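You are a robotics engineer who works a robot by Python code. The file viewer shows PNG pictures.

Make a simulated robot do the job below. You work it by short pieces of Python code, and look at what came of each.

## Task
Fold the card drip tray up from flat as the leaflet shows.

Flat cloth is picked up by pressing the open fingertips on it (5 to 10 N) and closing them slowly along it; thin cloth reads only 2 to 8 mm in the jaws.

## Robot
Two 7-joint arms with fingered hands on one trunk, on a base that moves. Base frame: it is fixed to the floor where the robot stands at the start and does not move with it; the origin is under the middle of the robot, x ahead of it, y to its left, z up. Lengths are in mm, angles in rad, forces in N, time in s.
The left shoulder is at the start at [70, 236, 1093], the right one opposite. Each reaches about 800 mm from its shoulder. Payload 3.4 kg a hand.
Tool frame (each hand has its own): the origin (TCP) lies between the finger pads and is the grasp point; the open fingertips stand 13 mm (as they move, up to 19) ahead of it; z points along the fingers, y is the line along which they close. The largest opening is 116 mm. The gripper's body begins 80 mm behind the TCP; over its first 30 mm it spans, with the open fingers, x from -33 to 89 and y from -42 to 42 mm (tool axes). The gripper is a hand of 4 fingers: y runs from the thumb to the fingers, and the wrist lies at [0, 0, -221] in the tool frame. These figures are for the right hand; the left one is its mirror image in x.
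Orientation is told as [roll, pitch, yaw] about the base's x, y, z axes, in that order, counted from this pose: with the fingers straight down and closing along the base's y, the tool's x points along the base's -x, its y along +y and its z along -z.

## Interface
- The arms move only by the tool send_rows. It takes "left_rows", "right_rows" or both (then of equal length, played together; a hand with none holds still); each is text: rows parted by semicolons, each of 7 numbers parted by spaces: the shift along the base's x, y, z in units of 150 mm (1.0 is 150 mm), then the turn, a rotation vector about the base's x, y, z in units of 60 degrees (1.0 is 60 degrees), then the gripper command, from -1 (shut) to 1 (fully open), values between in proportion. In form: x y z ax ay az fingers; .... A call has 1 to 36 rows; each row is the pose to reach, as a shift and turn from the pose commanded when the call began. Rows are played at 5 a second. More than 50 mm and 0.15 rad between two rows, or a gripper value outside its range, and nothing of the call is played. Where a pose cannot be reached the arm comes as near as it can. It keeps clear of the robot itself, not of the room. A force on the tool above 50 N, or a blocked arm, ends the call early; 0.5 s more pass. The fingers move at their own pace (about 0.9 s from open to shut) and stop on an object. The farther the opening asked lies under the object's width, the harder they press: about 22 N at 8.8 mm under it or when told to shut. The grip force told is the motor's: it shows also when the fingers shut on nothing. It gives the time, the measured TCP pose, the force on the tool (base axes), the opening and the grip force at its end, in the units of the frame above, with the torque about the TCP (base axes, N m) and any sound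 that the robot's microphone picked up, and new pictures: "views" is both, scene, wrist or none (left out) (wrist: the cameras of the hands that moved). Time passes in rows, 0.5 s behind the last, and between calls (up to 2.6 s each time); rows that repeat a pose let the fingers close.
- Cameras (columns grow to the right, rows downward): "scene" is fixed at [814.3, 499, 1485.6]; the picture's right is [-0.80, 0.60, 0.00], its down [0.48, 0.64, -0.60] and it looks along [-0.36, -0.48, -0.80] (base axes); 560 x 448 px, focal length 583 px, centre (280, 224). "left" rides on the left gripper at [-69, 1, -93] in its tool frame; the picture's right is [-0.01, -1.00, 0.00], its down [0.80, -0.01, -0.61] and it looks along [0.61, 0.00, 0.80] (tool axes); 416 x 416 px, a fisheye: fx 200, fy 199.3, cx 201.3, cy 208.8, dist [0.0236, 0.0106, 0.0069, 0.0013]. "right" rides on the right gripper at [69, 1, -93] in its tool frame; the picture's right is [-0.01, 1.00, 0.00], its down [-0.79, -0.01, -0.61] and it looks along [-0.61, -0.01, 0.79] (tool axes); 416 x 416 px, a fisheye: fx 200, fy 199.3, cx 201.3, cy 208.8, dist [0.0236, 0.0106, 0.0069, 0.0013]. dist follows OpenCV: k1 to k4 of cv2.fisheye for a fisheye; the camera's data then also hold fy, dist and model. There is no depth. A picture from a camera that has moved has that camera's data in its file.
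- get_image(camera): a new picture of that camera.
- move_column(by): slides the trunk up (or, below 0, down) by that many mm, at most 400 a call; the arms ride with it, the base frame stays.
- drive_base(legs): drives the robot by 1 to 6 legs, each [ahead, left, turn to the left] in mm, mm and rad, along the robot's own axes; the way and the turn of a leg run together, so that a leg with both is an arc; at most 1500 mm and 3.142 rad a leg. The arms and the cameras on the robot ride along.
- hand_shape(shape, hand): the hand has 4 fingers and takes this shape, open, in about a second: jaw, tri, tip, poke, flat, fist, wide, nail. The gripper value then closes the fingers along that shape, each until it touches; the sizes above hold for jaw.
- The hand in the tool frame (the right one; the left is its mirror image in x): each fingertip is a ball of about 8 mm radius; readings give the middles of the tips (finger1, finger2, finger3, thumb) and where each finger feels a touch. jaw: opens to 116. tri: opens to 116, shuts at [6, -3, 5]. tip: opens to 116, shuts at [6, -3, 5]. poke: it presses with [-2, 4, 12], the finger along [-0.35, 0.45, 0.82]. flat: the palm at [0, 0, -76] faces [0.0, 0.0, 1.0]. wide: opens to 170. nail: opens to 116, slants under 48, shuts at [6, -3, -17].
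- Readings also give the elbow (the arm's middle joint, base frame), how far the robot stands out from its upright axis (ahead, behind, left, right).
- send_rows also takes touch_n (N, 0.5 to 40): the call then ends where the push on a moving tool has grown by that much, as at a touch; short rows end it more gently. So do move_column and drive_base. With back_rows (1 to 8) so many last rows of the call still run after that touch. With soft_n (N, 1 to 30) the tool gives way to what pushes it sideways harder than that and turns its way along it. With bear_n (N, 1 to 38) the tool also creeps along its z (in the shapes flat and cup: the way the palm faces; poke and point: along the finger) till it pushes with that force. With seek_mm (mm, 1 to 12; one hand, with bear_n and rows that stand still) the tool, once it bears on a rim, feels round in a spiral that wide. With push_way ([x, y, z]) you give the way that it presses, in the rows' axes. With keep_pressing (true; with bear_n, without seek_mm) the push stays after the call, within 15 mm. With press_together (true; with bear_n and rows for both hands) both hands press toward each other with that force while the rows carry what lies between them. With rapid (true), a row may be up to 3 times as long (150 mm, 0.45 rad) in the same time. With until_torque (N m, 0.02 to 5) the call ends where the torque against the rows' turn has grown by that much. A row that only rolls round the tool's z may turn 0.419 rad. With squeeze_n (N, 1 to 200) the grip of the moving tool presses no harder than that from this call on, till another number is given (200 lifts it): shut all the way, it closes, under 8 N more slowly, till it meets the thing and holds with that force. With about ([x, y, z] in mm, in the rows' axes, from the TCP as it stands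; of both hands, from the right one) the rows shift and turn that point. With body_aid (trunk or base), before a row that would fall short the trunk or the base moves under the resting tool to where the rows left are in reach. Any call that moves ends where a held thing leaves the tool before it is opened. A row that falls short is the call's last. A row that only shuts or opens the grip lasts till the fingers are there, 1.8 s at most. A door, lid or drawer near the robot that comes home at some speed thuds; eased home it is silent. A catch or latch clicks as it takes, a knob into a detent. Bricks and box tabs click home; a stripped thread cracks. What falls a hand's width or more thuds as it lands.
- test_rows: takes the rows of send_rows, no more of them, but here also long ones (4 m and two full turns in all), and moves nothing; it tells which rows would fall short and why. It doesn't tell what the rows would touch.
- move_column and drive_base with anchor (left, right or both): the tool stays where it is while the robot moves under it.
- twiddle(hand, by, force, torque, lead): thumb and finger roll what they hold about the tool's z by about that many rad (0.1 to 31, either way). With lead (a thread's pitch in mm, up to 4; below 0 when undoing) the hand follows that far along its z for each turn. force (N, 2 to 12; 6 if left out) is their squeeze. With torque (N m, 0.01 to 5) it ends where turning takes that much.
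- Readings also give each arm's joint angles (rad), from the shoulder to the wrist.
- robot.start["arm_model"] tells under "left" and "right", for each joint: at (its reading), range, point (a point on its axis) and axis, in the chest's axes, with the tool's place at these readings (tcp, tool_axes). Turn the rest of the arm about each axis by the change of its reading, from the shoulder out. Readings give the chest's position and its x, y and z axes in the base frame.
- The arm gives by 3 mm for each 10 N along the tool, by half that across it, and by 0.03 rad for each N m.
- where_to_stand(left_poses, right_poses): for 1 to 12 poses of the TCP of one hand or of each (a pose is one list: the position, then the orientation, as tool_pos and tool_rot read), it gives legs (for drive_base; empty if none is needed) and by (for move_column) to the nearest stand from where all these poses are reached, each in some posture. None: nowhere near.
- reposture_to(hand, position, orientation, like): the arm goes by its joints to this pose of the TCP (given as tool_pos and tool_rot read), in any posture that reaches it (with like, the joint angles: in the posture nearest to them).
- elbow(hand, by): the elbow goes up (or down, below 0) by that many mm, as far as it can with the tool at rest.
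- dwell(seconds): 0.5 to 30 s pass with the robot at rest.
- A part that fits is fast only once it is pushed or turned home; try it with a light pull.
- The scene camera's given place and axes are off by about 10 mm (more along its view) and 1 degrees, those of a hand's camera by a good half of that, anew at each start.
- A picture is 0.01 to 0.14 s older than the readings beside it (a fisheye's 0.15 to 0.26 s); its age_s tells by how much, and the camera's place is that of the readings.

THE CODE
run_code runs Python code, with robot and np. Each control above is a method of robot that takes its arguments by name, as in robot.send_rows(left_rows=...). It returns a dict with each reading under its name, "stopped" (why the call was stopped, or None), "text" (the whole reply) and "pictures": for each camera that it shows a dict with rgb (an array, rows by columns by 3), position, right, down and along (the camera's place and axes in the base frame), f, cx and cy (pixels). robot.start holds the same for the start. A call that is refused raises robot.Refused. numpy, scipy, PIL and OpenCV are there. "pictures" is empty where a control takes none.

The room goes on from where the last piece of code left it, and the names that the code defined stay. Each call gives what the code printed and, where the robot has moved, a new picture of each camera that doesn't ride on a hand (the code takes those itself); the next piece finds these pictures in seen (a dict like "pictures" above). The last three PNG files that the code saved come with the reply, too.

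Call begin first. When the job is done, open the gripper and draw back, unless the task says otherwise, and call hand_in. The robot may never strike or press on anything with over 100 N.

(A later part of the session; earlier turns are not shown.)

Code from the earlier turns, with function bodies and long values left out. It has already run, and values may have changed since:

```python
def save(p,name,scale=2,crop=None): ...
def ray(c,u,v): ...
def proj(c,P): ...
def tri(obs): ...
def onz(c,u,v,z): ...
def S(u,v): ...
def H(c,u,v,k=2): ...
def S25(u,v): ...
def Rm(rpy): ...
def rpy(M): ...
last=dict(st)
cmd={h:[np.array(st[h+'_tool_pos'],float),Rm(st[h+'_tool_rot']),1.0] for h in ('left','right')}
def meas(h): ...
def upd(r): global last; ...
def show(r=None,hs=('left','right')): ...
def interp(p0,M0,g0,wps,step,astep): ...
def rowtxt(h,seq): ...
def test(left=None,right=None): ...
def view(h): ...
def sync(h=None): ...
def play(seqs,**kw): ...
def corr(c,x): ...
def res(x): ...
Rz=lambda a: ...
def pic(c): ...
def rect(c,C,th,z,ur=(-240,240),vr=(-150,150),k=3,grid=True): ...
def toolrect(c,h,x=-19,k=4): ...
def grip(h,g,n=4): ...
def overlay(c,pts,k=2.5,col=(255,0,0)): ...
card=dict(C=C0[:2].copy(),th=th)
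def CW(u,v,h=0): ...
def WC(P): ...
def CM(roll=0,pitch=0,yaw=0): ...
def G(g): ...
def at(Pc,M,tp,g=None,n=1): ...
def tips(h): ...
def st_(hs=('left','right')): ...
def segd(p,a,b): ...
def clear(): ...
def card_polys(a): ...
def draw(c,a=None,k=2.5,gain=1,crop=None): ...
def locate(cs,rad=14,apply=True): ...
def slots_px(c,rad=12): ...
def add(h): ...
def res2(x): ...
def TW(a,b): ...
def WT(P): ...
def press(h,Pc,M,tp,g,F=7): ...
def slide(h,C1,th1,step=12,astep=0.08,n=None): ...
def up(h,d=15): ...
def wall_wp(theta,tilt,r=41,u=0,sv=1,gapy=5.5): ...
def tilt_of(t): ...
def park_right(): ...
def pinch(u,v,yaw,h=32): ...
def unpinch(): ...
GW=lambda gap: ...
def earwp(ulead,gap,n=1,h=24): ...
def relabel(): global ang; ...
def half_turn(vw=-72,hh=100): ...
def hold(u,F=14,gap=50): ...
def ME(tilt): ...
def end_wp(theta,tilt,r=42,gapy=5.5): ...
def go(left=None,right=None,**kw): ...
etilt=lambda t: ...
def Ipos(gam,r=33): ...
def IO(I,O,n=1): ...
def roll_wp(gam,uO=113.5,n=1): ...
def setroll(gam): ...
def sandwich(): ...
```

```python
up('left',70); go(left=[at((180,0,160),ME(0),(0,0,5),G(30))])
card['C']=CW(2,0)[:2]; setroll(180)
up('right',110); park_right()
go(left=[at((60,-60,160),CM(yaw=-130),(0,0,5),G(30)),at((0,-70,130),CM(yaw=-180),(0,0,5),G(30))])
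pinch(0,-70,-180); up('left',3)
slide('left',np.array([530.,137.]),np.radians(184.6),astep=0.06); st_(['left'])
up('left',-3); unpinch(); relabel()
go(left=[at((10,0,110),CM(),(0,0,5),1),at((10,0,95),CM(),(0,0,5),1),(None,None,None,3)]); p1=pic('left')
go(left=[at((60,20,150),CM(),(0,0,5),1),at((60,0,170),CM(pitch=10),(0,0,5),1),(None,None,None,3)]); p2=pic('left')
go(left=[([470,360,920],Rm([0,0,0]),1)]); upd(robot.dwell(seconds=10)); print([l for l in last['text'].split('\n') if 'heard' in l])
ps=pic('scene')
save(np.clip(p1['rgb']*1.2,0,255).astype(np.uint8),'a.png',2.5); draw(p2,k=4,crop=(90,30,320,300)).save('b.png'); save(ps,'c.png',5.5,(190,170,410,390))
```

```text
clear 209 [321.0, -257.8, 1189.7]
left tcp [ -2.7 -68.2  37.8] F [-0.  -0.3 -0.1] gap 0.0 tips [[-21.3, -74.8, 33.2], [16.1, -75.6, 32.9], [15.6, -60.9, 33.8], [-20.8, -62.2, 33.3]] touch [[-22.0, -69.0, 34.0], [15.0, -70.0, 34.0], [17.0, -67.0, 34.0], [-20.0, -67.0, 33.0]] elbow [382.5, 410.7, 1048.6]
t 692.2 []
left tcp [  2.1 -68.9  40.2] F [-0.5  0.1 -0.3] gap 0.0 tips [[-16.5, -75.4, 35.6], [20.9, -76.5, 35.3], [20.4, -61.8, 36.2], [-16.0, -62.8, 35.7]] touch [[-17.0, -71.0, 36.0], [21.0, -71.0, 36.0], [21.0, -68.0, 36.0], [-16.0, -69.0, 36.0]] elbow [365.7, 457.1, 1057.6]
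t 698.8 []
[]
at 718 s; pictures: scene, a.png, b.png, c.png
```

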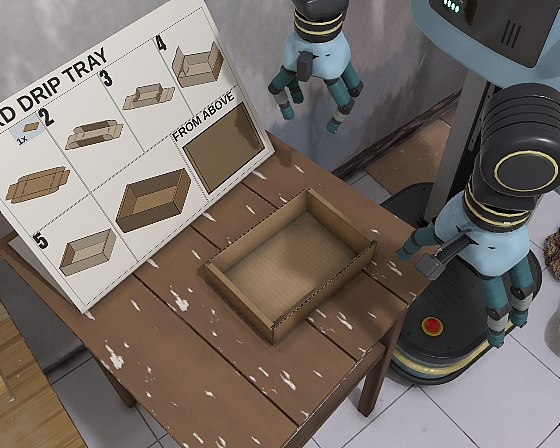

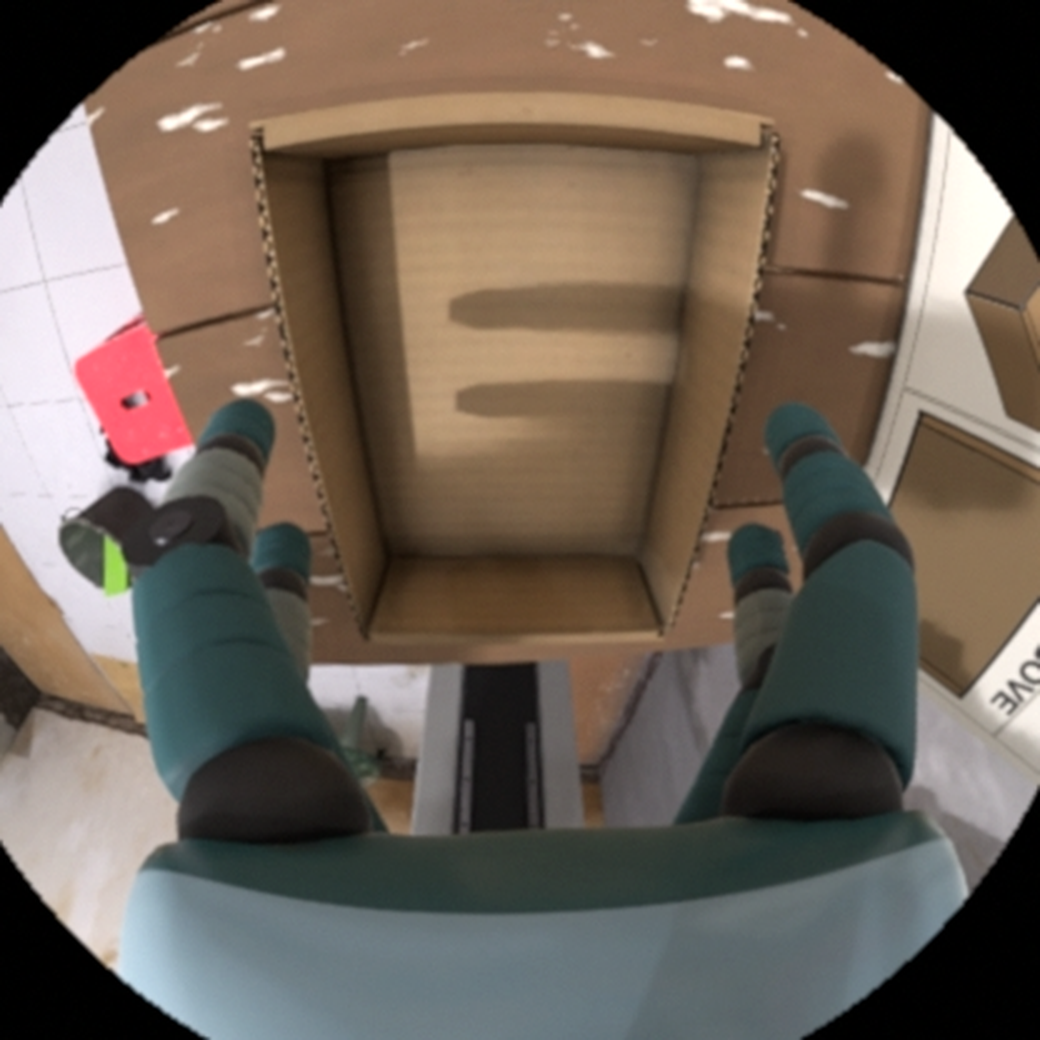

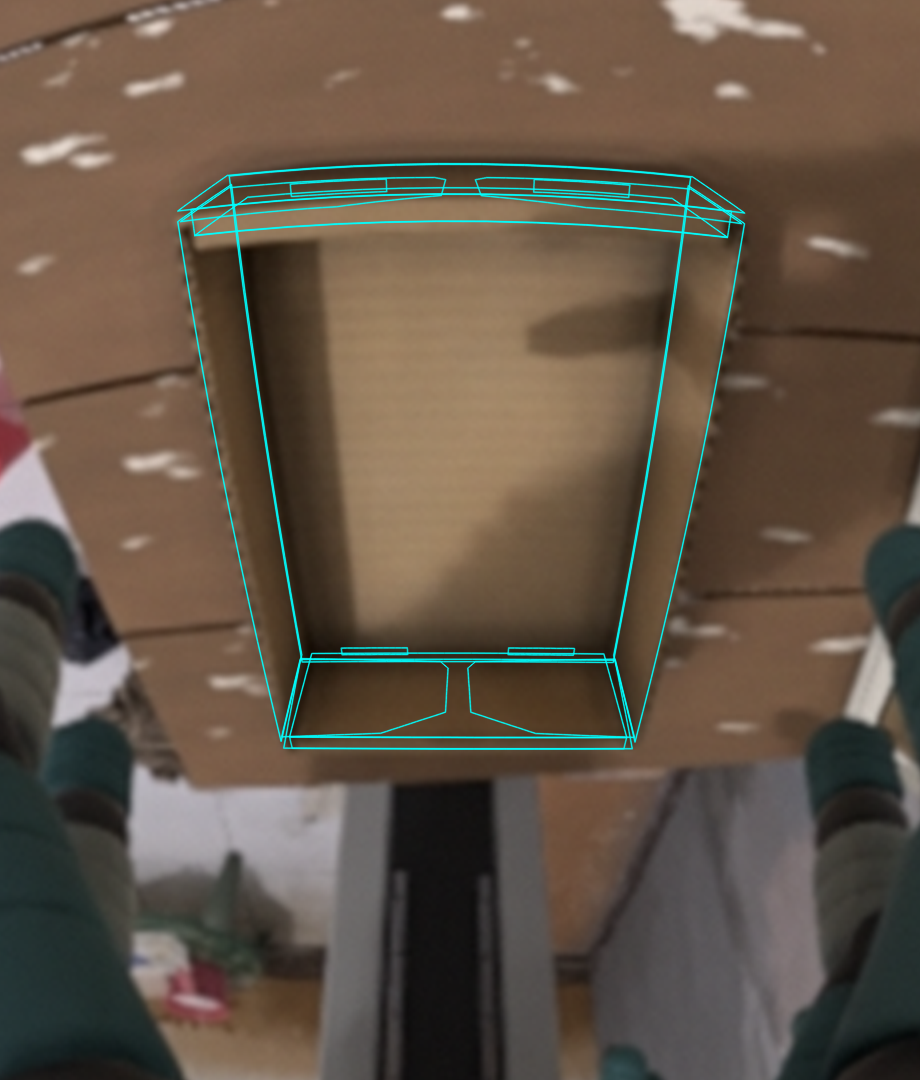

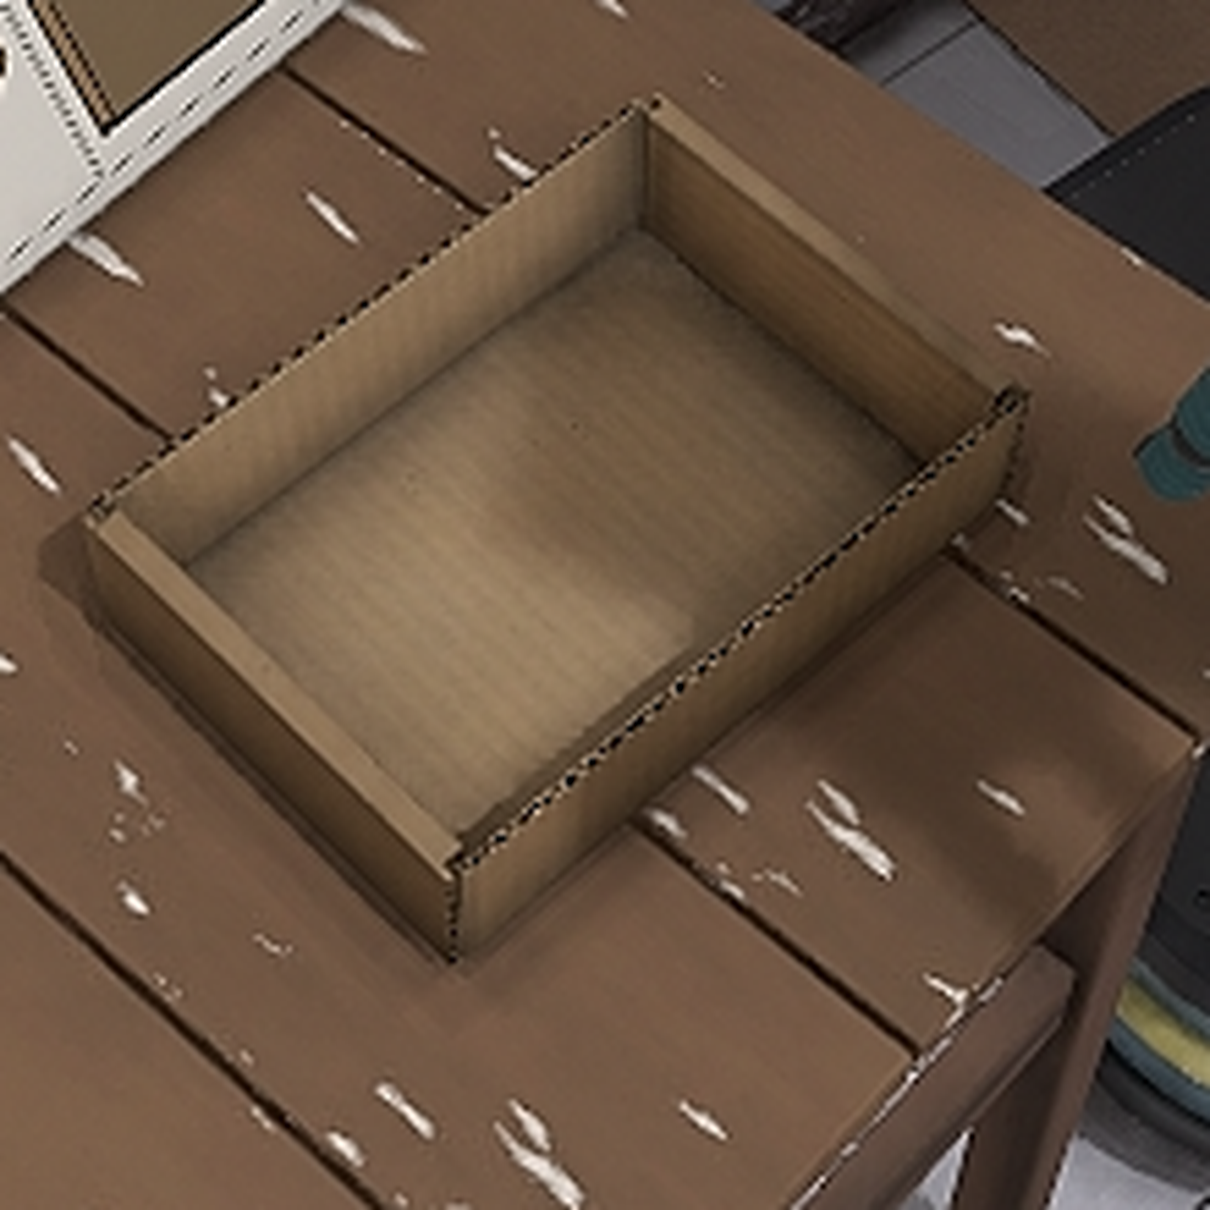

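```python
go(right=[([390,30,920],None,1,5)]); r=upd(robot.dwell(seconds=20)); print([l for l in r['text'].split('\n') if 'heard' in l]); show(); print(clear())
ps2=pic('scene')
d=np.abs(ps2['rgb'].astype(float)-ps['rgb'].astype(float))[185:345,200:380].mean(); print('tray picture change',round(d,2))
for a,b in (((703,384),(686,379)),((215,778),(205,783))):
    print('leaflet corner shift',np.round(onz(ps2,*S25(*b)[1:],722)-onz(ps2,*S25(*a)[1:],722),1))
save(ps2,'a.png',2.5)
```

```text
[]
left pos [468.5, 357.4, 921.6] rot [0.0, 0.003, -0.001] F [0.4, -0.1, 0.6] gap 116.0 grip 0.1
right pos [391.1, 28.5, 918.4] rot [0.006, 0.003, 0.501] F [-0.6, 0.8, 0.5] gap 114.5 grip 0.0
t 740.0 stopped None []
220
tray picture change 0.85
leaflet corner shift [  6.5 -11.4   0. ]
leaflet corner shift [ 6.1 -0.7  0. ]
at 740 s; pictures: scene, a.png
```

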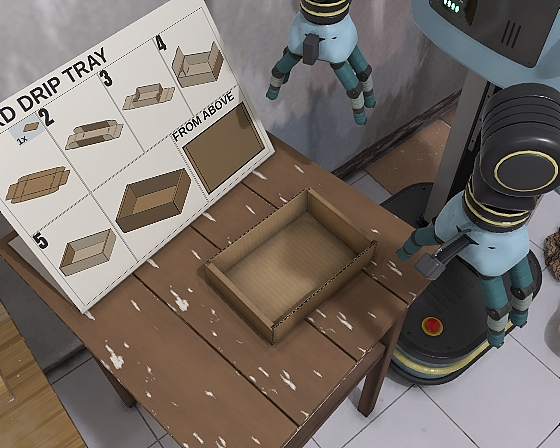

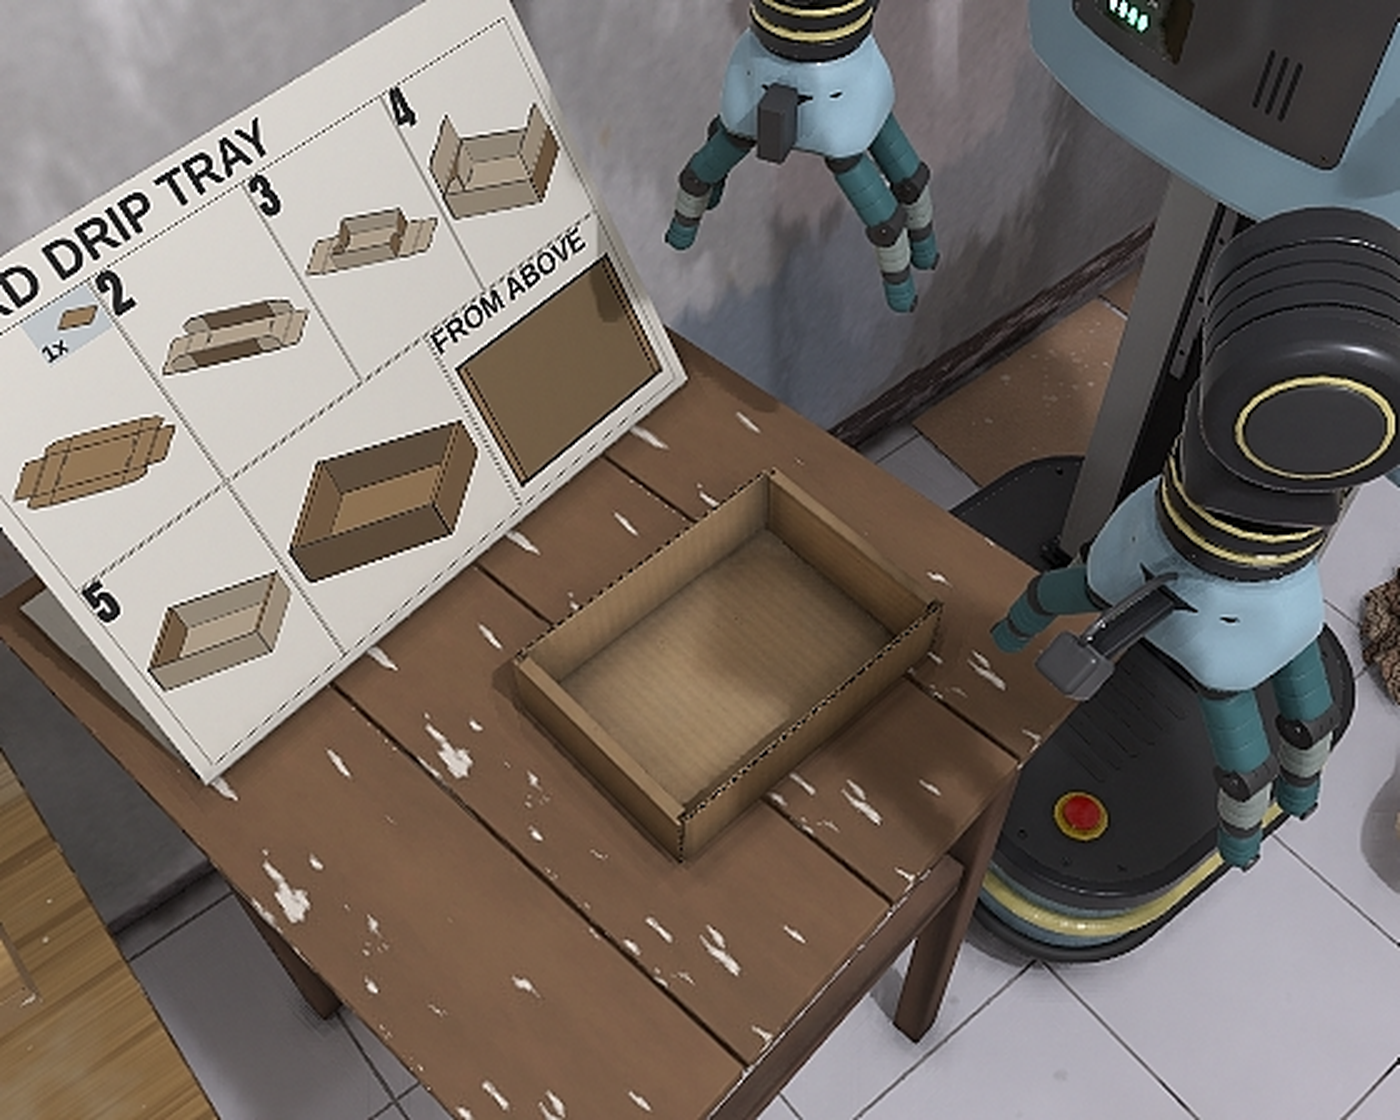

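Request:
hand_in()

```text
Handed in.
```

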